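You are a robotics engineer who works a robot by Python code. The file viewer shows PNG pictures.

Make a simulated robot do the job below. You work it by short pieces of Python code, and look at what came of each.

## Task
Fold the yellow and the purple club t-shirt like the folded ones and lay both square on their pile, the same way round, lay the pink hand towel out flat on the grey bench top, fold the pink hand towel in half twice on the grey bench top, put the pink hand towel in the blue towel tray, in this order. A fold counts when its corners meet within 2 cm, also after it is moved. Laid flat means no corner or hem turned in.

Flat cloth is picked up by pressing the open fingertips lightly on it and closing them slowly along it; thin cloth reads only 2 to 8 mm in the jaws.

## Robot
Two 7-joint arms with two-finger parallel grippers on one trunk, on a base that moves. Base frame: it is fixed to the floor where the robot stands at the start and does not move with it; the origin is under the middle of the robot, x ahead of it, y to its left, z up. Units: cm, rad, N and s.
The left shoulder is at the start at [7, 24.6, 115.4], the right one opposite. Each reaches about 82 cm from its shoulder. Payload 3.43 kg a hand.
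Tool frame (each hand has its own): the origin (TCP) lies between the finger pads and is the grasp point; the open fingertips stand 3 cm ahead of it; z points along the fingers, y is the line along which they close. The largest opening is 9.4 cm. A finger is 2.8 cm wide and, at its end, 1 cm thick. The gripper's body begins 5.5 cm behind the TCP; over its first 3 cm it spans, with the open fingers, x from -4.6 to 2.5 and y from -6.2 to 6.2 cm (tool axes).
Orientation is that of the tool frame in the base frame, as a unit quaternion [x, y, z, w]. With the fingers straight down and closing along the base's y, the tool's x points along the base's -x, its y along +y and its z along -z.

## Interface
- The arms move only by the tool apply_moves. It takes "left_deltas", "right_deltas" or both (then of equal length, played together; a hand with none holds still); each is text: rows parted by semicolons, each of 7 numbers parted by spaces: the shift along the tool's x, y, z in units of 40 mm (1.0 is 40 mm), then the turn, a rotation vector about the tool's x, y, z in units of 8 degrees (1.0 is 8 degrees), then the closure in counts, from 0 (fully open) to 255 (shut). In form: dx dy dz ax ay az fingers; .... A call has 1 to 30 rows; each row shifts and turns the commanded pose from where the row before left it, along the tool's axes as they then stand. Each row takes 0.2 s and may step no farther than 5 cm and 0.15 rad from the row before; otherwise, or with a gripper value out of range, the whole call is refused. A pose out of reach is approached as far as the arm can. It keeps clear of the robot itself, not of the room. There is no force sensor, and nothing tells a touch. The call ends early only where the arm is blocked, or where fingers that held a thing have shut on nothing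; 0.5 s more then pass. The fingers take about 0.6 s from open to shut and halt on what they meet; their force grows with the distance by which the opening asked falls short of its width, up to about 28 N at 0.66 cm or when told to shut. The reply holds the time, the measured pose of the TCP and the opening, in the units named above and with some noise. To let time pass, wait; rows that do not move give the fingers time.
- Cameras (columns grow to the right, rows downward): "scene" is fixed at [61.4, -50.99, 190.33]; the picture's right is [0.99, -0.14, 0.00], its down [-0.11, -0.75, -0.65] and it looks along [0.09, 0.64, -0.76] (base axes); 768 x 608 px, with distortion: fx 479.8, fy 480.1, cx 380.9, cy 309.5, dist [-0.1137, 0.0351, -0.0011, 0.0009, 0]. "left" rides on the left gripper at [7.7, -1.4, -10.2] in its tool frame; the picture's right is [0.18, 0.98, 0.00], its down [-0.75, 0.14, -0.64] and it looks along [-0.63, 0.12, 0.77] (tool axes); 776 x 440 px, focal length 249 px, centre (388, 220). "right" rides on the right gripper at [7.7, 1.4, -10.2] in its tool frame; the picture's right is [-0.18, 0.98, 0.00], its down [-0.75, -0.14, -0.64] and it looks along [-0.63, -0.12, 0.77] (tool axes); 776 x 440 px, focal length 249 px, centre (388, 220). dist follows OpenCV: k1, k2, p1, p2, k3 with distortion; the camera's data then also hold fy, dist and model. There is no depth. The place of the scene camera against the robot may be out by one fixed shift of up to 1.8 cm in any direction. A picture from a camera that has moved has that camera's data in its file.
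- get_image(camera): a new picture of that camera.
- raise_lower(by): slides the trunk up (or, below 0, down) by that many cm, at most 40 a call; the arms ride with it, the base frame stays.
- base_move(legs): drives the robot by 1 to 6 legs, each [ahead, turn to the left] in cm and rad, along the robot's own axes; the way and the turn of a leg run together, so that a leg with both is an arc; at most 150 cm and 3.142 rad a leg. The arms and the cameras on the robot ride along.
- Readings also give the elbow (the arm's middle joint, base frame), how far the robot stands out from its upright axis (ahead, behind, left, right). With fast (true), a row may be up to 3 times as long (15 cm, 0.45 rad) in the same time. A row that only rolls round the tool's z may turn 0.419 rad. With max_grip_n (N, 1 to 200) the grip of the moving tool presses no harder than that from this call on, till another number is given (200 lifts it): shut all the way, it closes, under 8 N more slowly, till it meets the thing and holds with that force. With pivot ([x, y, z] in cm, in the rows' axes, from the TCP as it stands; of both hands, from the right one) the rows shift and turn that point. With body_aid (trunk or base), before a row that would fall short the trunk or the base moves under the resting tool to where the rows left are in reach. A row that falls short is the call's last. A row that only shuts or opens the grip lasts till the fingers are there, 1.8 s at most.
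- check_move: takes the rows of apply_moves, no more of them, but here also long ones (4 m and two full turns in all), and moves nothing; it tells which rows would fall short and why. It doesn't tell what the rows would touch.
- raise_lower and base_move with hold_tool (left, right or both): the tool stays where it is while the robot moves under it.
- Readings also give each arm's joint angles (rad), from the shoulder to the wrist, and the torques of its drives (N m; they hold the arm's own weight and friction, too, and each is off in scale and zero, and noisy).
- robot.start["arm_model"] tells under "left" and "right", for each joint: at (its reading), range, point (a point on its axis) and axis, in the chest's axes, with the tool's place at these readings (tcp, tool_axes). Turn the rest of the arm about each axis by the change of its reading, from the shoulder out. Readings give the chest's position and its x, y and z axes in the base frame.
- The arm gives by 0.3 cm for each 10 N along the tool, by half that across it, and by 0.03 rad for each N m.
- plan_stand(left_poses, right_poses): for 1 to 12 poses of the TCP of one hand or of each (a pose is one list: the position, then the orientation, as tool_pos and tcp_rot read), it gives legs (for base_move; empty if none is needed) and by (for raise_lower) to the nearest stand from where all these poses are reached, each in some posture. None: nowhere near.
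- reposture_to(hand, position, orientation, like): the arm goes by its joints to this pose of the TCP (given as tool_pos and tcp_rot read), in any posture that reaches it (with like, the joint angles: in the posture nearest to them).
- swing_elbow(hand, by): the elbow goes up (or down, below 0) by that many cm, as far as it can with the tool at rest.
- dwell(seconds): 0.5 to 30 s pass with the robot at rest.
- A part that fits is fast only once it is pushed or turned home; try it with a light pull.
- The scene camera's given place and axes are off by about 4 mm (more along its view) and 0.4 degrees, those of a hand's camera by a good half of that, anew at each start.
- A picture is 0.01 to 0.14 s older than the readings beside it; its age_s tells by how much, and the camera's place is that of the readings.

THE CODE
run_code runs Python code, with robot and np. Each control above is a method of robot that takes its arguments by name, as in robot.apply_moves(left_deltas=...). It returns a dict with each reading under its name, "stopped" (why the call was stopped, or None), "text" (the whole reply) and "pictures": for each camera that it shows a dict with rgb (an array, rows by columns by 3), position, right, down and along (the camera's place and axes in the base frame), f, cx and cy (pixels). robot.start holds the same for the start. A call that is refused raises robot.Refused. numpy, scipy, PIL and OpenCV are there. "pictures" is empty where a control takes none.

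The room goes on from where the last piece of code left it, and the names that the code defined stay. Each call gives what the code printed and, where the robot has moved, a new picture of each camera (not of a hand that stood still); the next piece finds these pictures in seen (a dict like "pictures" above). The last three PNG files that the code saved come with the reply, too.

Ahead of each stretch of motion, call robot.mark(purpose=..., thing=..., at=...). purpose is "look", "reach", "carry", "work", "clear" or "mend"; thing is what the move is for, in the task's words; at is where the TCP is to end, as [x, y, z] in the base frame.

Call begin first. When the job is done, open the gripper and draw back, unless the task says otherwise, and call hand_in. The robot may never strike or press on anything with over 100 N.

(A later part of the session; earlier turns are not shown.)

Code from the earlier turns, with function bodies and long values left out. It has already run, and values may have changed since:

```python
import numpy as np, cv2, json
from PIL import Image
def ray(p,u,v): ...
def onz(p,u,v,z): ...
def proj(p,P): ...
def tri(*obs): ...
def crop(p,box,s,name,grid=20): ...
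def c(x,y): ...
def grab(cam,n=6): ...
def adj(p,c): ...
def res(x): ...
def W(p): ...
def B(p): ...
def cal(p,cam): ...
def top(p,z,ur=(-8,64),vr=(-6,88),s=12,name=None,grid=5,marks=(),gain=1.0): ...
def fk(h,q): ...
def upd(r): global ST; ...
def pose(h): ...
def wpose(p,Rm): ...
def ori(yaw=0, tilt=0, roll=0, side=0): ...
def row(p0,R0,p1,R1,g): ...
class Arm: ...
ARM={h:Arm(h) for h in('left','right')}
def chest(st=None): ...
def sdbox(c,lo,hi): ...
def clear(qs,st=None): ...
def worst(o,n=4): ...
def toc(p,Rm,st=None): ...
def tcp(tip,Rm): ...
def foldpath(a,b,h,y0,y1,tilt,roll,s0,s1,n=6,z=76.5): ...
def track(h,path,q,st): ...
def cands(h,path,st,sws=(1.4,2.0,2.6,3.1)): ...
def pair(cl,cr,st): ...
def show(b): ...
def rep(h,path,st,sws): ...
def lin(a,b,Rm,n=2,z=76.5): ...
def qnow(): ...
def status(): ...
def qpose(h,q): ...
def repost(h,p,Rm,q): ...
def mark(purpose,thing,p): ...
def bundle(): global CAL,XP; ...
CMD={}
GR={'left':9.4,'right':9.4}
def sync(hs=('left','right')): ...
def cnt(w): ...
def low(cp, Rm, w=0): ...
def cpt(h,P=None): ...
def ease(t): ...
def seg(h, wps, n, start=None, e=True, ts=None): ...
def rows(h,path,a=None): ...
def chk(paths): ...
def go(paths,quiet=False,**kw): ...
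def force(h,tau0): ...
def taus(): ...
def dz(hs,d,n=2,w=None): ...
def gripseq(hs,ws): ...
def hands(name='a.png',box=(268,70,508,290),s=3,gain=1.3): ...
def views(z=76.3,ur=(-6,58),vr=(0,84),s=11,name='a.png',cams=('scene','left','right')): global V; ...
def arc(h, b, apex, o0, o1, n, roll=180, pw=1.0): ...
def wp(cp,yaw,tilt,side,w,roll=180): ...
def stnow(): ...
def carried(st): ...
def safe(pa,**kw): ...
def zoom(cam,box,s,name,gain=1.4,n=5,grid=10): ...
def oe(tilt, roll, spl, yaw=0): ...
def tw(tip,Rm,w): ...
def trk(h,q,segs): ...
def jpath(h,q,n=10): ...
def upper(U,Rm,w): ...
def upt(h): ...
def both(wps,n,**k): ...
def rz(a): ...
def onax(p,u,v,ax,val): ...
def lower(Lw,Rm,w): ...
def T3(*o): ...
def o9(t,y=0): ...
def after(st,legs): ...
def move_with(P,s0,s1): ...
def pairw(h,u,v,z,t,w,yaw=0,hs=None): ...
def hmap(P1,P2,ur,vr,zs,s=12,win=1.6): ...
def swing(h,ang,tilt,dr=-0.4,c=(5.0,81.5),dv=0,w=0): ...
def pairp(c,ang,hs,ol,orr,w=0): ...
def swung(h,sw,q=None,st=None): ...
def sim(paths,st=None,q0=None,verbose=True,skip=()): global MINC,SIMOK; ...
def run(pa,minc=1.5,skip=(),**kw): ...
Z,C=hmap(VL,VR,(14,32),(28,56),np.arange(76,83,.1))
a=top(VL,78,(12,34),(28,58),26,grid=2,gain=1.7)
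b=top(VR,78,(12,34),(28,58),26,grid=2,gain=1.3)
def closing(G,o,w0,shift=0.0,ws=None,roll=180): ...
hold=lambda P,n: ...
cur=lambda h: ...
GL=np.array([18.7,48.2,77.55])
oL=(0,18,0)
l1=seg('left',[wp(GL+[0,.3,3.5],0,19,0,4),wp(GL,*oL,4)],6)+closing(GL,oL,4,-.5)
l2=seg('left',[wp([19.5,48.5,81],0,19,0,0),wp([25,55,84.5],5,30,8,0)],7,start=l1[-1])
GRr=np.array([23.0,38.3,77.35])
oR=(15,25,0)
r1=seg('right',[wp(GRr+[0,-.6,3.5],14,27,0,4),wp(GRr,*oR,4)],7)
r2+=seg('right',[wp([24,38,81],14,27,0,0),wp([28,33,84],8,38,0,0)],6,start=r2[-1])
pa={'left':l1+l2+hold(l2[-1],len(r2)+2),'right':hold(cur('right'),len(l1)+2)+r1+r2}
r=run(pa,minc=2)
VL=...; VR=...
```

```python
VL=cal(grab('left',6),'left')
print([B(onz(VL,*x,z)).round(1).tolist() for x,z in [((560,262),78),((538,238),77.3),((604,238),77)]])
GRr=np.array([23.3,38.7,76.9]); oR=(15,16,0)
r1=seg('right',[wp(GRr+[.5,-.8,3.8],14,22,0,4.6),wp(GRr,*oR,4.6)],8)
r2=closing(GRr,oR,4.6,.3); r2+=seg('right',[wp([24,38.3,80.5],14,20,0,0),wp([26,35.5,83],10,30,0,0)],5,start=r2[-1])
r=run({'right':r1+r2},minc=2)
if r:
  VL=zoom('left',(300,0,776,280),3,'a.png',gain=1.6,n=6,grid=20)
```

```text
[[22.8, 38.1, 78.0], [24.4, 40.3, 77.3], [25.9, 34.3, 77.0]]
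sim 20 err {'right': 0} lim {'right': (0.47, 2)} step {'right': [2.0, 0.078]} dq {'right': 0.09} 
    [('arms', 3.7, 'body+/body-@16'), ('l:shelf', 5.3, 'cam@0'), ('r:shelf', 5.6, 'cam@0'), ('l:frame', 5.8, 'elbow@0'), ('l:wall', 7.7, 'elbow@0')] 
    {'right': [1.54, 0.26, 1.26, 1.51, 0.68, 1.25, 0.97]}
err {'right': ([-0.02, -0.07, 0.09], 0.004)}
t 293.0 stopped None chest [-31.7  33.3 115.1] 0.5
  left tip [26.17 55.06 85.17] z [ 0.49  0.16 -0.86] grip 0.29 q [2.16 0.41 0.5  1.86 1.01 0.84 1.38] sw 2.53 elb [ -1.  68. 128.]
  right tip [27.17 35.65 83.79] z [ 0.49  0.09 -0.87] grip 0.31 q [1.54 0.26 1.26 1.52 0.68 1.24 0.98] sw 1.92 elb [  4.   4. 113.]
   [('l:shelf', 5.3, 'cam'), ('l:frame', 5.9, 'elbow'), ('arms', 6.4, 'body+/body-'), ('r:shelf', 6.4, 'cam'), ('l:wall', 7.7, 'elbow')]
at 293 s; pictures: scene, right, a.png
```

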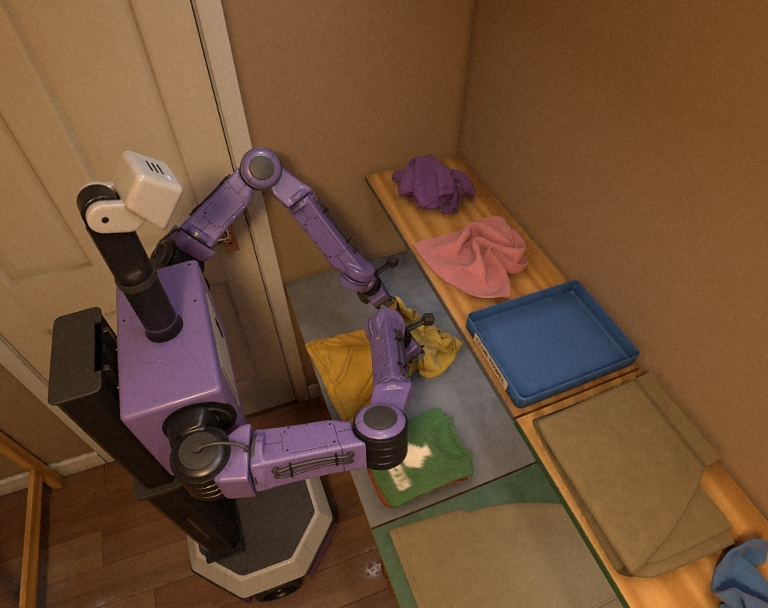

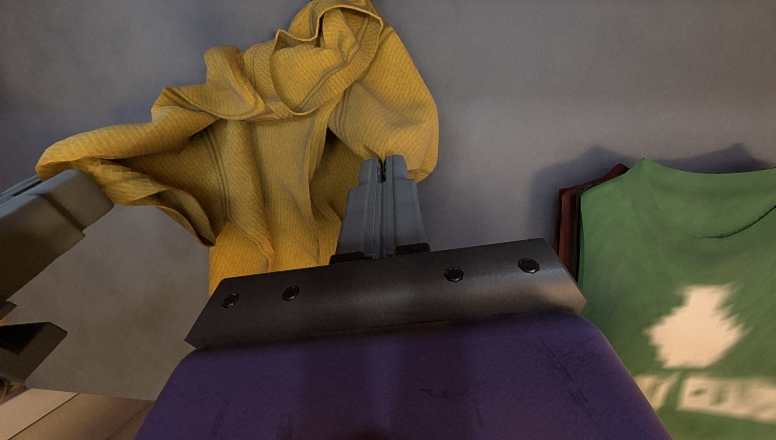

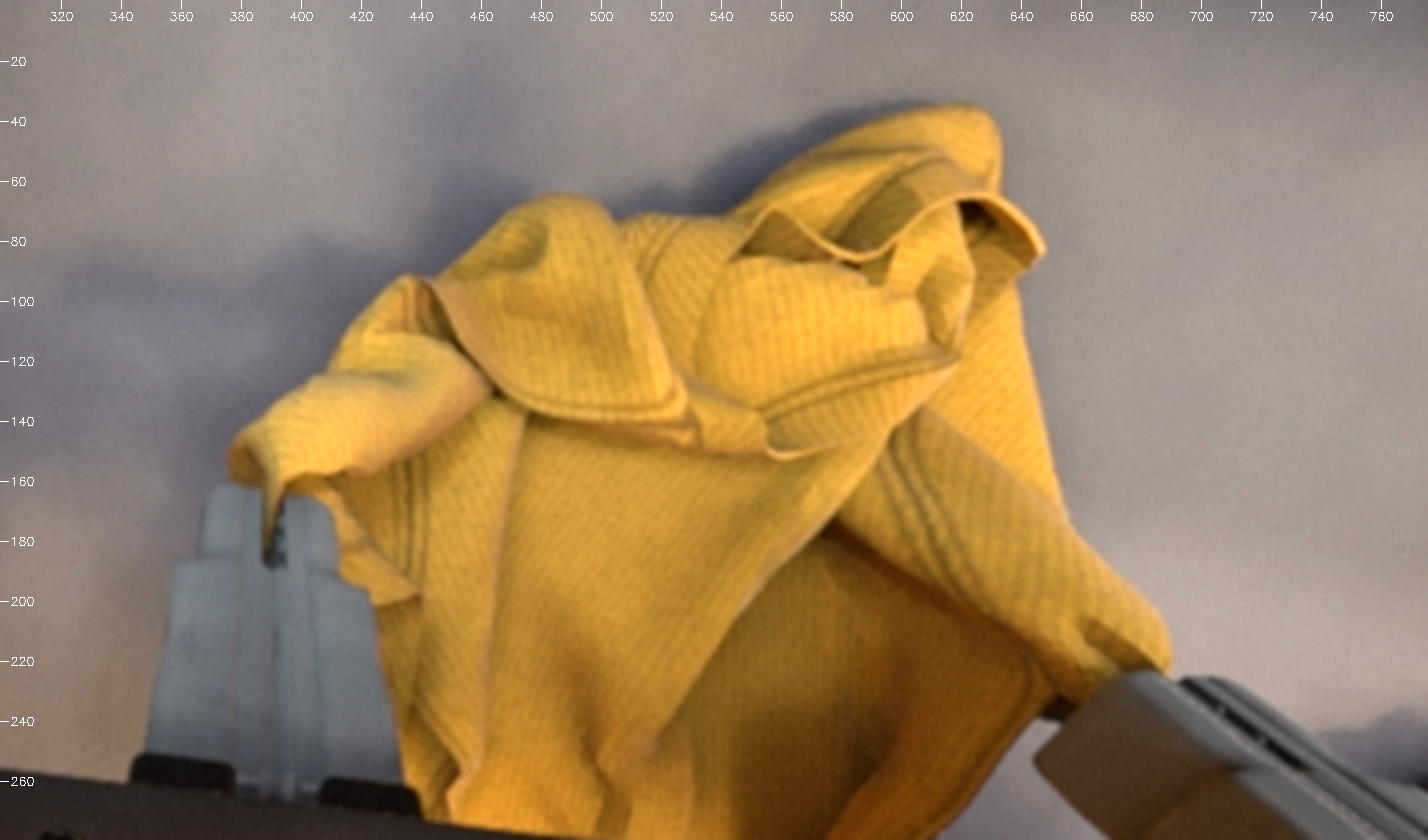

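```python
pa={'left':seg('left',[wp([32,61,86],8,42,8,0),wp([40,65.5,84],10,50,6,0)],12),'right':seg('right',[wp([32,28,86],0,42,0,0),wp([40,22.5,84],-8,50,0,0)],12)}
r=run(pa,minc=2)
if r:
  VL=zoom('left',(300,0,776,280),3,'a.png',gain=1.9,n=6,grid=20)
  VR=zoom('right',(0,0,476,280),3,'b.png',gain=1.6,n=4,grid=20)
  VS=zoom('scene',(290,240,520,480),4,'c.png',gain=1.2,n=4,grid=10)
```

```text
sim 12 err {'left': 0, 'right': 0.01} lim {'left': (0.66, 4), 'right': (0.68, 2)} step {'left': [1.9, 0.044], 'right': [2.0, 0.057]} dq {'left': 0.07, 'right': 0.06} 
    [('l:shelf', 3.4, 'cam@5'), ('r:shelf', 3.4, 'cam@5'), ('l:frame', 3.6, 'elbow@7'), ('r:tray', 5.4, 'cam@6'), ('l:wall', 5.4, 'elbow@8')] 
    {'left': [1.89, 0.48, 0.51, 1.37, 0.59, 0.63, 1.64], 'right': [1.49, 0.36, 1.21, 1.28, 0.33, 1.12, 1.28]}
err {'left': ([-0.01, 0.03, -0.04], 0.007), 'right': ([0.05, 0.03, 0.05], 0.004)}
t 296.0 stopped None chest [-31.7  33.3 115.1] 0.5
  left tip [40.9  65.56 85.01] z [ 0.74  0.19 -0.64] grip 0.29 q [1.89 0.5  0.52 1.38 0.6  0.63 1.62] sw 2.44 elb [  1.  71. 121.]
  right tip [40.95 22.4  85.13] z [ 0.76 -0.11 -0.64] grip 0.31 q [1.48 0.36 1.23 1.28 0.32 1.12 1.27] sw 1.9 elb [  3.   1. 112.]
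   [('l:frame', 3.9, 'elbow'), ('l:shelf', 4.0, 'wrist'), ('r:shelf', 4.2, 'wrist'), ('l:wall', 5.4, 'elbow'), ('r:tray', 6.0, 'wrist')]
at 296 s; pictures: scene, right, left, a.png, b.png, c.png
```

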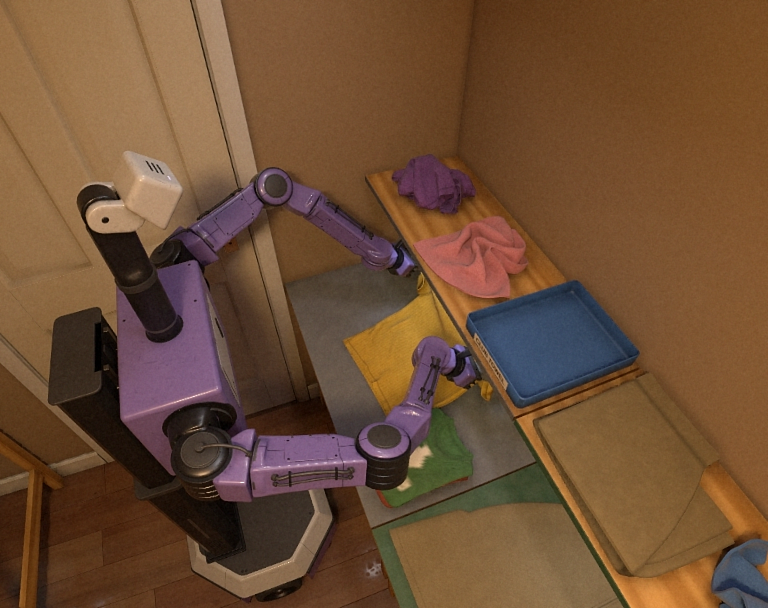

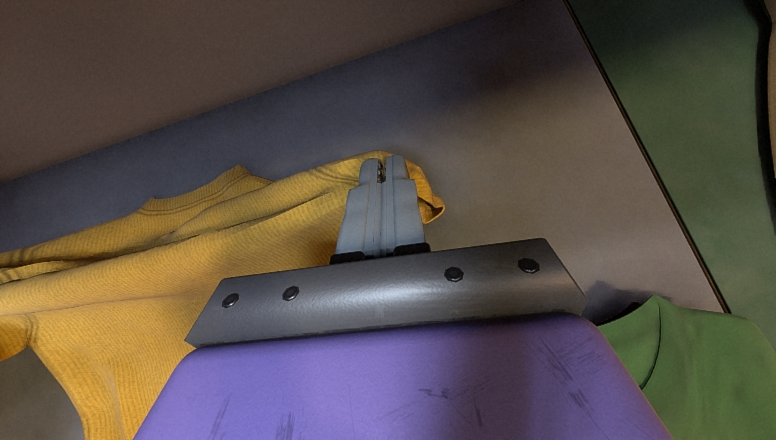

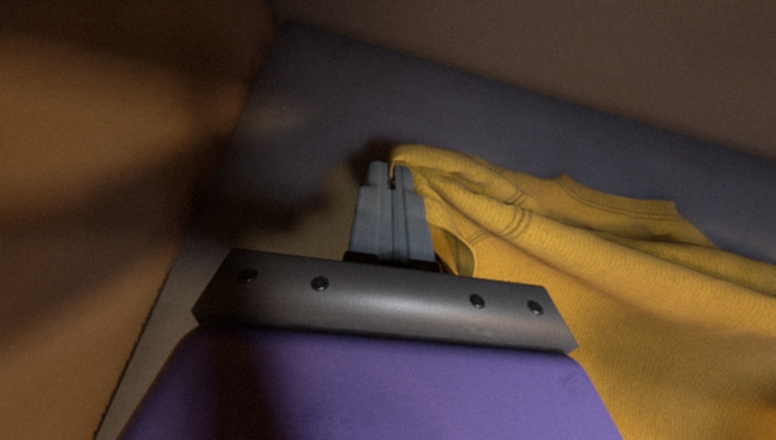

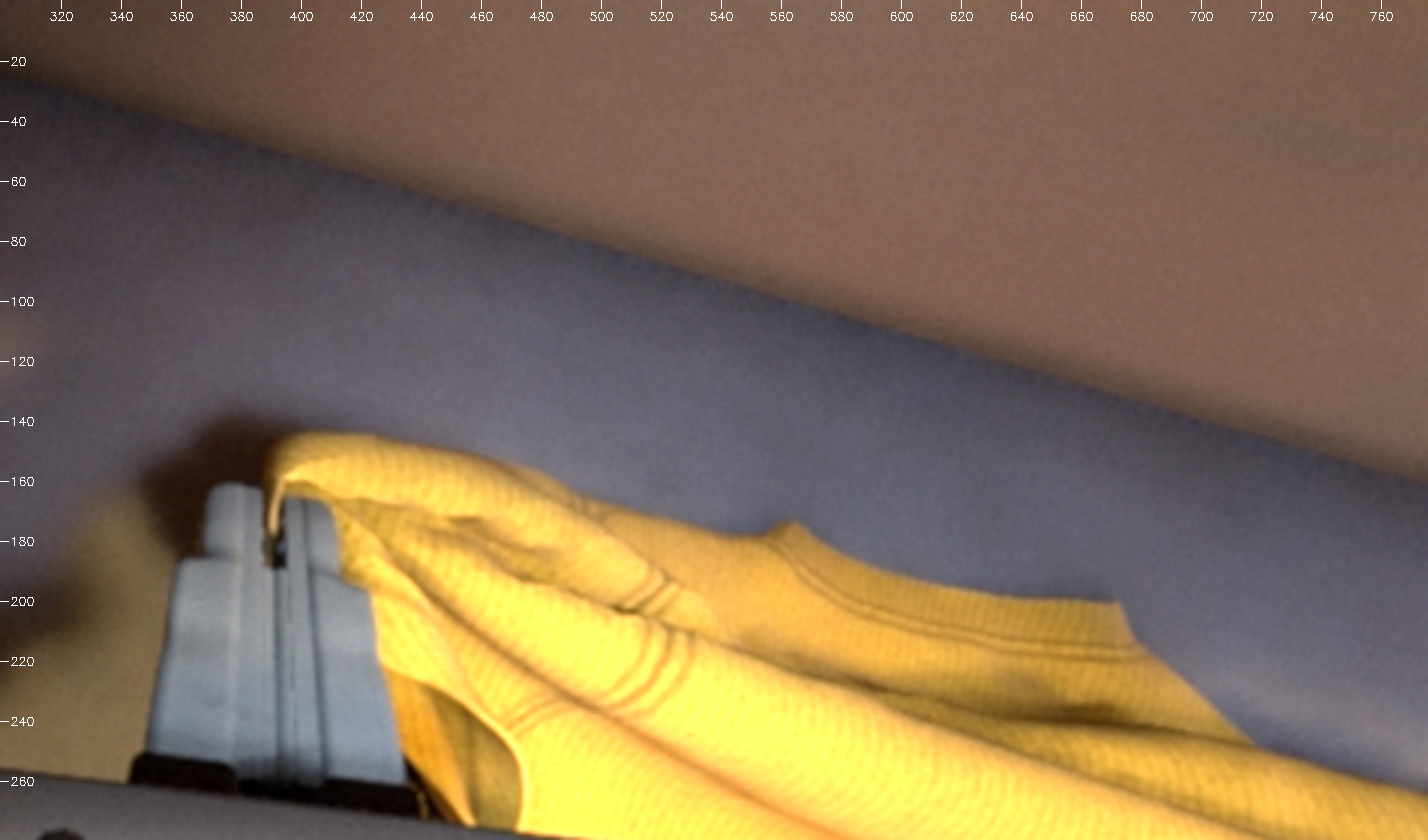

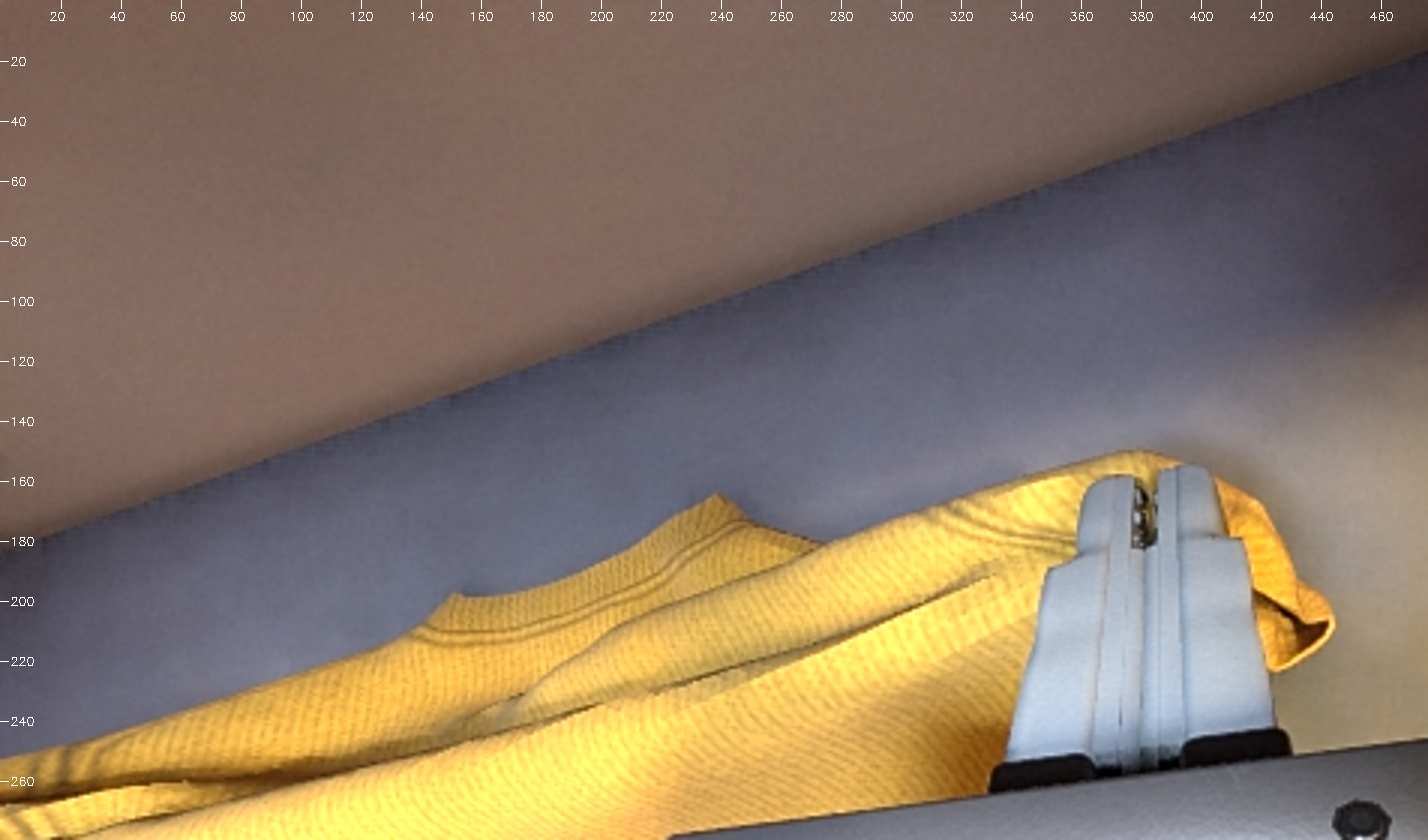

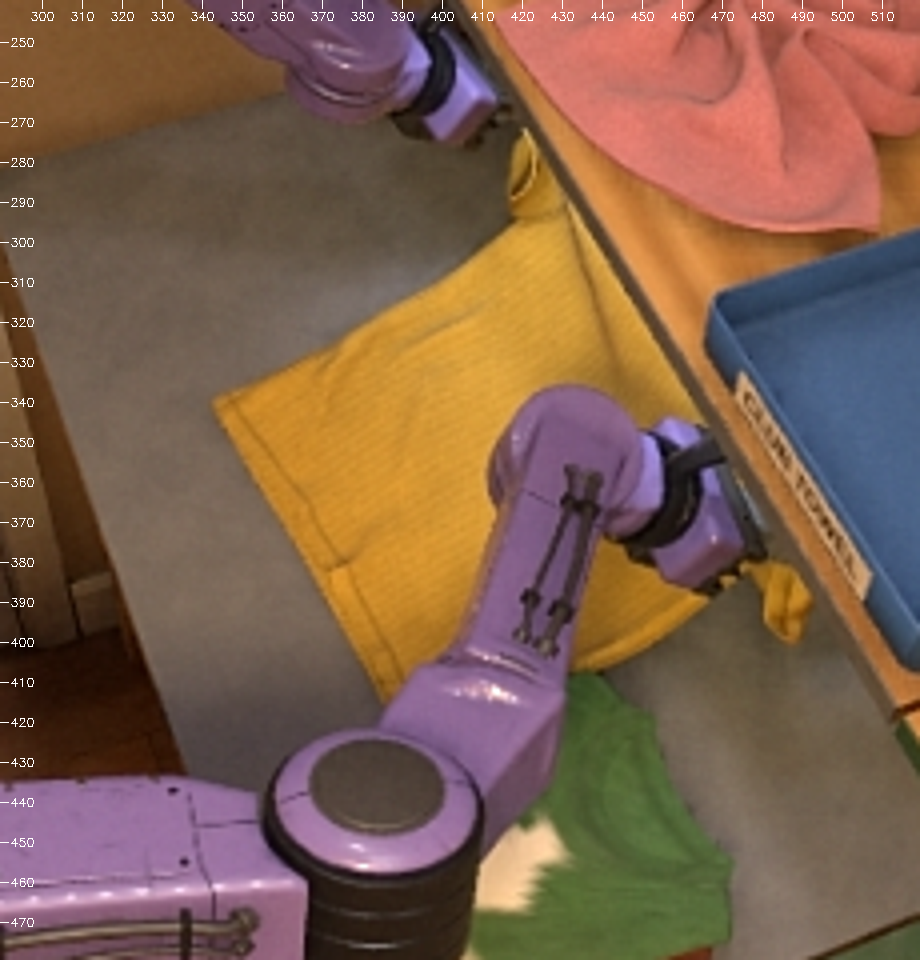

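```python
l1=seg('left',[wp([38,68,77.8],10,45,4,0)],7); r1=seg('right',[wp([38,24.5,77.8],-8,45,0,0)],7)
l2=[wp([38,68.3,77.6],10,45,4,1.6),wp([38,69,77.5],10,45,4,3)]; r2=[wp([38,24.3,77.6],-8,45,0,1.6),wp([38,23.8,77.5],-8,45,0,3)]
l3=seg('left',[wp([37.5,70.5,78],10,45,6,3.4),wp([32,68,84],8,44,10,4),wp([22,62,87],3,30,14,4)],12,start=l2[-1],ts=[0,.2,.55,1])
r3=seg('right',[wp([37.5,22,78],-8,45,0,3.4),wp([32,23,85],-4,44,0,4),wp([22,26,88],0,38,0,4)],12,start=r2[-1],ts=[0,.2,.55,1])
r=run({'left':l1+l2+l3,'right':r1+r2+r3},minc=2)
if r:
  views(76.5,(-2,60),(10,82),13)
```

```text
sim 21 err {'left': 0.01, 'right': 0.01} lim {'left': (0.5, 4), 'right': (0.53, 4)} step {'left': [3.3, 0.059], 'right': [3.4, 0.029]} dq {'left': 0.14, 'right': 0.14} 
    [('l:frame', 0.2, 'elbow@14'), ('l:wall', 2.1, 'elbow@14'), ('r:pile', 2.4, 'body+@9'), ('r:shelf', 3.3, 'cam@16'), ('l:shelf', 3.7, 'cam@17')] 
    {'left': [2.34, 0.51, 0.34, 2.02, 0.95, 0.84, 1.29], 'right': [1.69, 0.58, 1.2, 1.99, 0.42, 1.44, 1.23]}
NOT RUN: clearance/limits
at 296 s; pictures: none, as the robot has not moved
```

```python
l1=seg('left',[wp([38,68,77.8],14,42,10,0)],7); r1=seg('right',[wp([38,24.5,77.8],-8,42,0,0)],7)
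l2=[wp([38,68.3,77.7],14,42,10,1.6),wp([38,69,77.7],14,42,10,3)]; r2=[wp([38,24.3,77.6],-8,42,0,1.6),wp([38,23.8,77.5],-8,42,0,3)]
l3=seg('left',[wp([37.5,70.5,78.2],14,42,12,3.4),wp([32,66,84],12,42,14,4),wp([22,60,87],5,28,14,4)],12,start=l2[-1],ts=[0,.2,.55,1])
r3=seg('right',[wp([37.5,22,78.2],-8,42,0,3.4),wp([32,23,84.5],-4,44,0,4),wp([22,26,88],0,38,0,4)],12,start=r2[-1],ts=[0,.2,.55,1])
r=run({'left':l1+l2+l3,'right':r1+r2+r3},minc=2)
if r:
  views(76.5,(-2,60),(10,82),13)
```

```text
sim 21 err {'left': 0.01, 'right': 0.01} lim {'left': (0.53, 4), 'right': (0.53, 4)} step {'left': [3.6, 0.057], 'right': [3.2, 0.029]} dq {'left': 0.15, 'right': 0.14} 
    [('r:pile', 2.9, 'body+@9'), ('l:shelf', 3.5, 'cam@17'), ('r:shelf', 3.7, 'cam@16'), ('l:frame', 4.0, 'elbow@16'), ('r:tray', 5.4, 'cam@16')] 
    {'left': [2.31, 0.47, 0.4, 1.98, 1.05, 0.91, 1.25], 'right': [1.68, 0.58, 1.2, 1.99, 0.41, 1.44, 1.23]}
err {'left': ([-0.04, 0.05, -0.04], 0.004), 'right': ([0.0, -0.11, 0.05], 0.005)}
t 301.2 stopped None chest [-31.7  33.3 115. ] 0.5
  left tip [23.21 59.99 87.6 ] z [ 0.45  0.25 -0.86] grip 4.0 q [2.32 0.45 0.39 1.98 1.06 0.89 1.27] sw 2.57 elb [ -4.  70. 131.]
  right tip [23.11 25.9  88.92] z [ 0.62  0.   -0.79] grip 4.06 q [1.69 0.59 1.2  1.99 0.42 1.44 1.23] sw 1.93 elb [  1.  -5. 117.]
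   [('l:frame', 4.4, 'elbow'), ('l:shelf', 4.7, 'cam'), ('l:wall', 6.3, 'elbow'), ('r:shelf', 6.4, 'cam'), ('r:tray', 8.0, 'cam')]
at 301 s; pictures: scene, right, left, a.png, b.png, c.png
```

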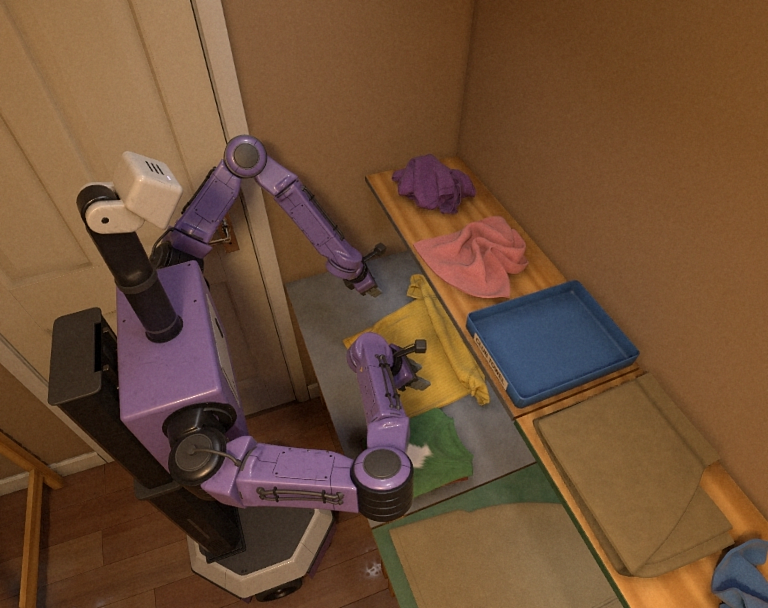

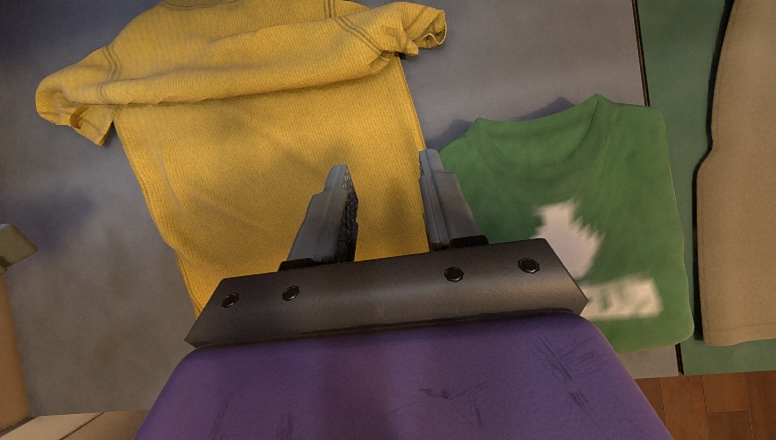

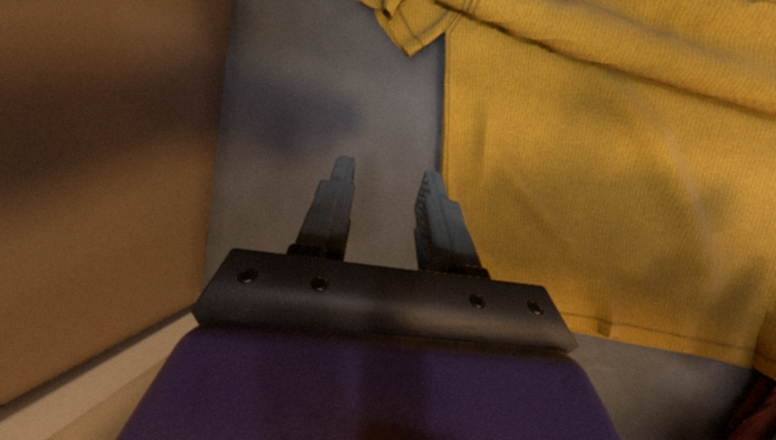

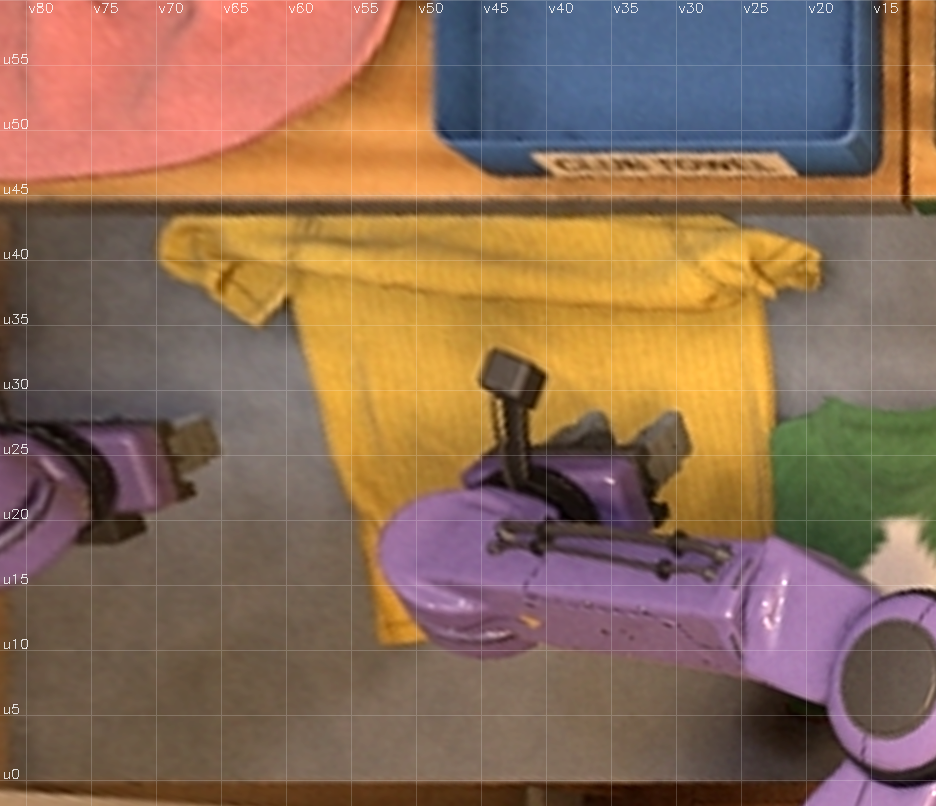

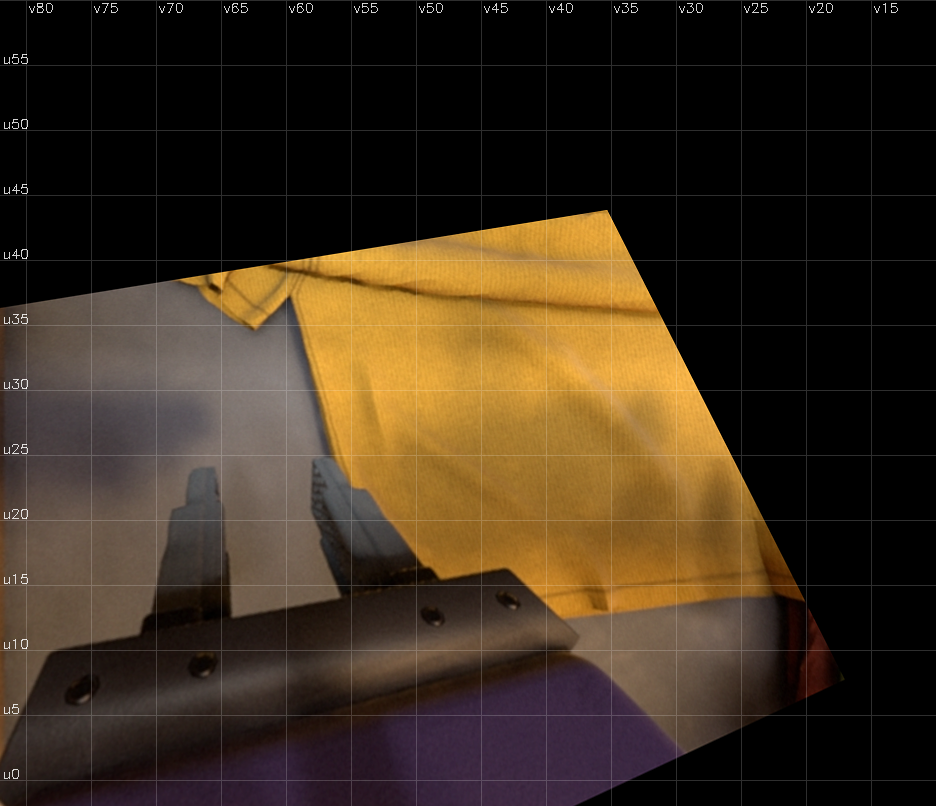

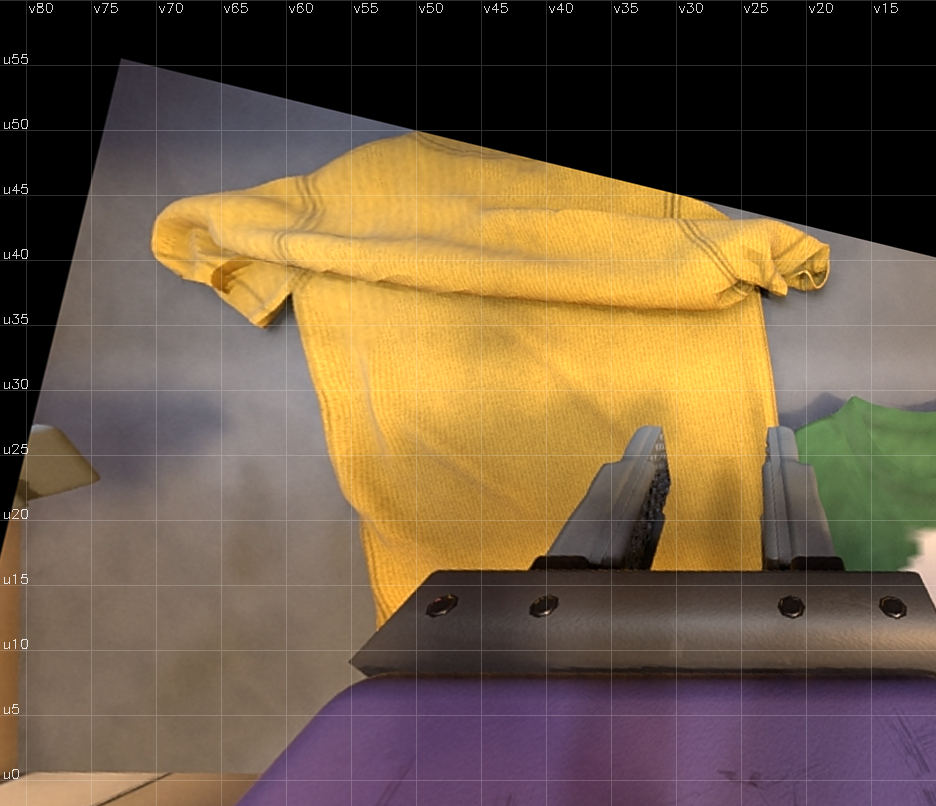

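```python
def lowp(cp,yaw,tilt,side,w,roll=180,rr=0.25):
    # fingertips' mid point above cp[:2]; their lowest (rounded) corner at height cp[2]
    Rm=ori(yaw,tilt,roll,side); dzl=abs(Rm[2,0])*(1.4-rr)+abs(Rm[2,1])*(w/2+1-rr)+rr*(1-abs(Rm[2,2]))
    return tw([cp[0],cp[1],cp[2]+dzl],Rm,w)
zp=76.0
oL=(0,4,24); oR=(0,10,0)
l1=seg('left',[lowp([14.5,51.5,81],0,12,20,1.5),lowp([13.6,50.6,zp],*oL,0.8)],11)
r1=seg('right',[lowp([17,26.8,82],0,17,0,1.5),lowp([16.8,26.8,zp],*oR,0.8)],11)
l2=seg('left',[lowp([4.0,59.5,zp],*oL,0.8)],12,start=l1[-1]); r2=seg('right',[lowp([4.0,34.3,zp],*oR,0.8)],12,start=r1[-1])
sim({'left':l1+l2,'right':r1+r2})
mark('mend','yellow club t-shirt',r2[-1][0])
T0=taus()
if MINC>2 and SIMOK:
    safe({'left':l1,'right':r1}); print({h:force(h,T0[h]) for h in ARM})
    hands('a.png',box=(168,20,608,290),s=2,gain=1.5)
```

```text
sim 23 err {'left': 0.01, 'right': 0.01} lim {'left': (0.31, 4), 'right': (0.51, 4)} step {'left': [2.3, 0.053], 'right': [1.6, 0.07]} dq {'left': 0.06, 'right': 0.06} 
    [('arms', 4.0, 'wrist/wrist@10'), ('r:pile', 4.1, 'body+@10'), ('l:frame', 5.0, 'elbow@0'), ('l:shelf', 5.2, 'cam@0'), ('l:bench', 6.1, 'body+@10')] 
    {'left': [2.1, 0.27, 0.36, 2.2, 1.13, 1.02, 1.4], 'right': [1.42, 0.3, 1.18, 1.98, 0.63, 1.52, 1.38]}
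err {'left': ([-0.03, -0.0, 0.31], 0.005), 'right': ([-0.05, -0.03, 0.21], 0.003)}
t 304.6 stopped None chest [-31.8  33.2 115. ] 0.5
  left tip [13.57 50.58 76.87] z [ 0.07  0.4  -0.91] grip 0.87 q [1.96 0.1  0.56 1.77 1.41 1.16 1.07] sw 2.65 elb [  3.  60. 124.]
  right tip [16.75 26.78 76.42] z [ 0.17  0.   -0.98] grip 0.17 q [1.46 0.49 1.22 1.74 0.83 1.35 1.  ] sw 1.86 elb [  2.  -2. 111.]
   [('arms', 4.1, 'wrist/wrist'), ('r:pile', 4.3, 'body+'), ('l:bench', 6.5, 'body+'), ('r:bench', 7.9, 'body+'), ('l:handle', 12.9, 'sh')]
{'left': array([ 5. , -3.5,  1.4]), 'right': array([ 3.2,  2. , -2. ])}
at 305 s; pictures: scene, right, left, a.png
```

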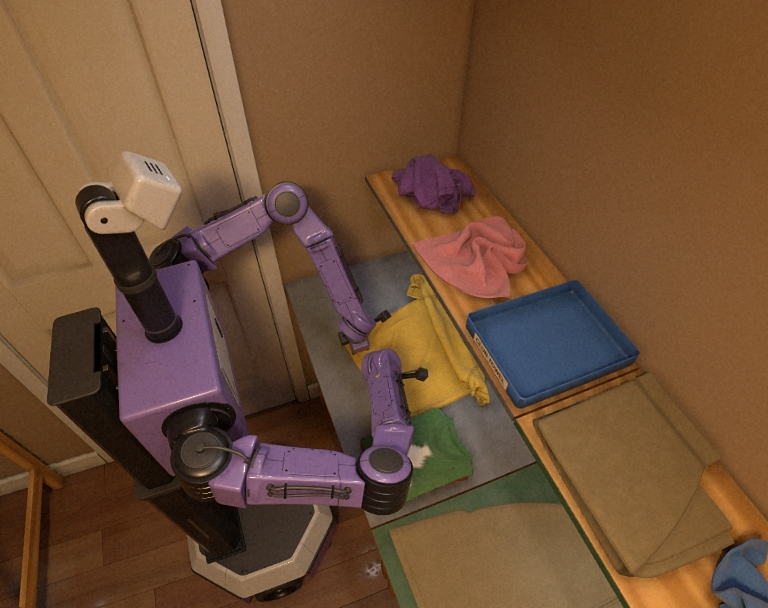

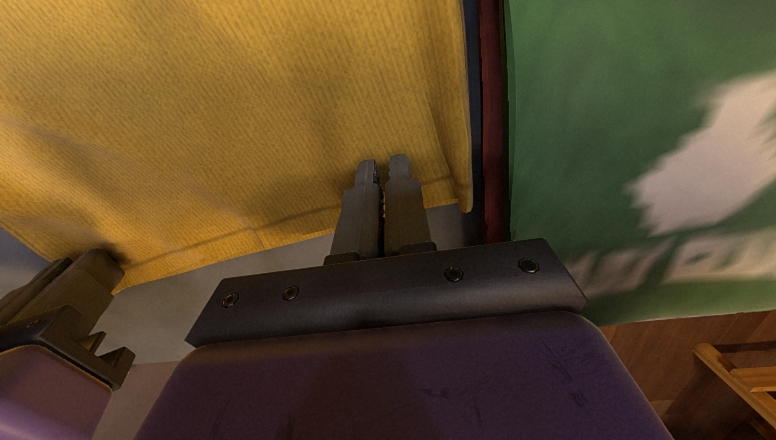

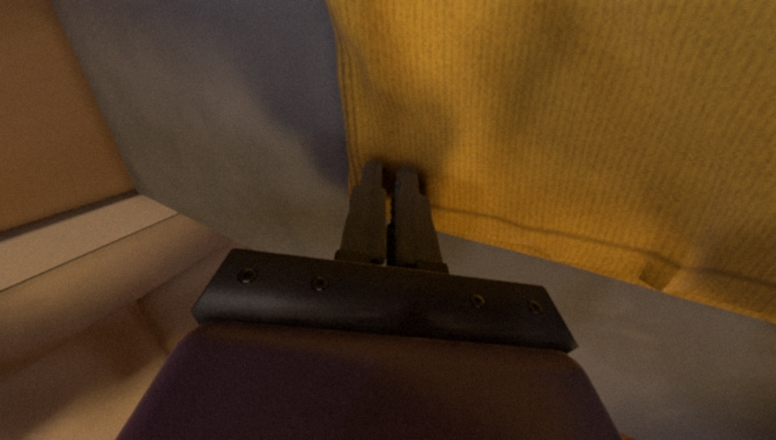

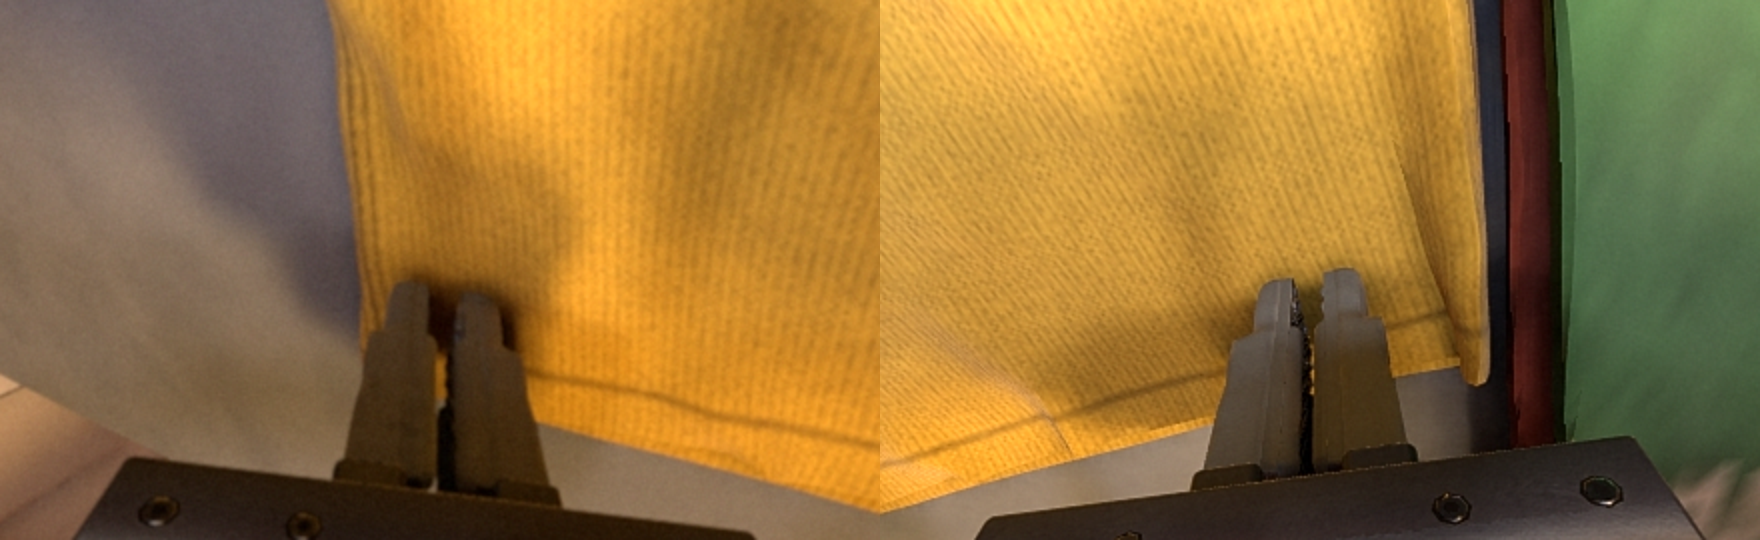

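```python
zp=76.05
l2=seg('left',[lowp([4.0,59.0,zp+.05],*oL,0.8)],12); r2=seg('right',[lowp([4.0,33.6,zp],*oR,0.8)],12)
l3=seg('left',[lowp([4.5,58.5,80],0,6,24,1.5),lowp([16,57,87],0,22,16,4)],9,start=l2[-1]); r3=seg('right',[lowp([4.3,33,80],0,12,0,1.5),lowp([9,27,88],0,35,0,4)],9,start=r2[-1])
r=run({'left':l2+l3,'right':r2+r3},minc=2)
if r: views(76.5,(-2,60),(10,82),13)
```

```text
sim 21 err {'left': 0.01, 'right': 0.01} lim {'left': (0.19, 4), 'right': (0.14, 4)} step {'left': [2.5, 0.058], 'right': [2.1, 0.075]} dq {'left': 0.07, 'right': 0.06} 
    [('arms', 4.0, 'wrist/wrist@0'), ('r:pile', 4.2, 'body+@0'), ('l:frame', 5.8, 'elbow@20'), ('l:bench', 6.1, 'body+@0'), ('r:bench', 7.7, 'body+@0')] 
    {'left': [2.42, 0.4, 0.4, 2.19, 1.13, 0.94, 1.25], 'right': [1.79, 0.54, 1.1, 2.38, 0.34, 1.68, 1.49]}
err {'left': ([0.01, 0.09, 0.07], 0.006), 'right': ([-0.04, -0.01, 0.13], 0.003)}
t 309.8 stopped None chest [-31.7  33.2 115. ] 0.5
  left tip [16.03 57.08 88.27] z [ 0.38  0.25 -0.89] grip 4.13 q [2.43 0.41 0.4  2.19 1.13 0.94 1.26] sw 2.62 elb [ -5.  69. 134.]
  right tip [ 8.96 26.99 88.84] z [ 0.58 -0.   -0.82] grip 4.12 q [1.78 0.55 1.12 2.38 0.33 1.7  1.48] sw 2.02 elb [  1.  -4. 119.]
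   [('l:frame', 5.7, 'elbow'), ('l:wall', 7.6, 'elbow'), ('l:shelf', 9.4, 'cam'), ('r:chest', 10.4, 'wrist'), ('l:handle', 12.8, 'sh')]
at 310 s; pictures: scene, right, left, a.png, b.png, c.png
```

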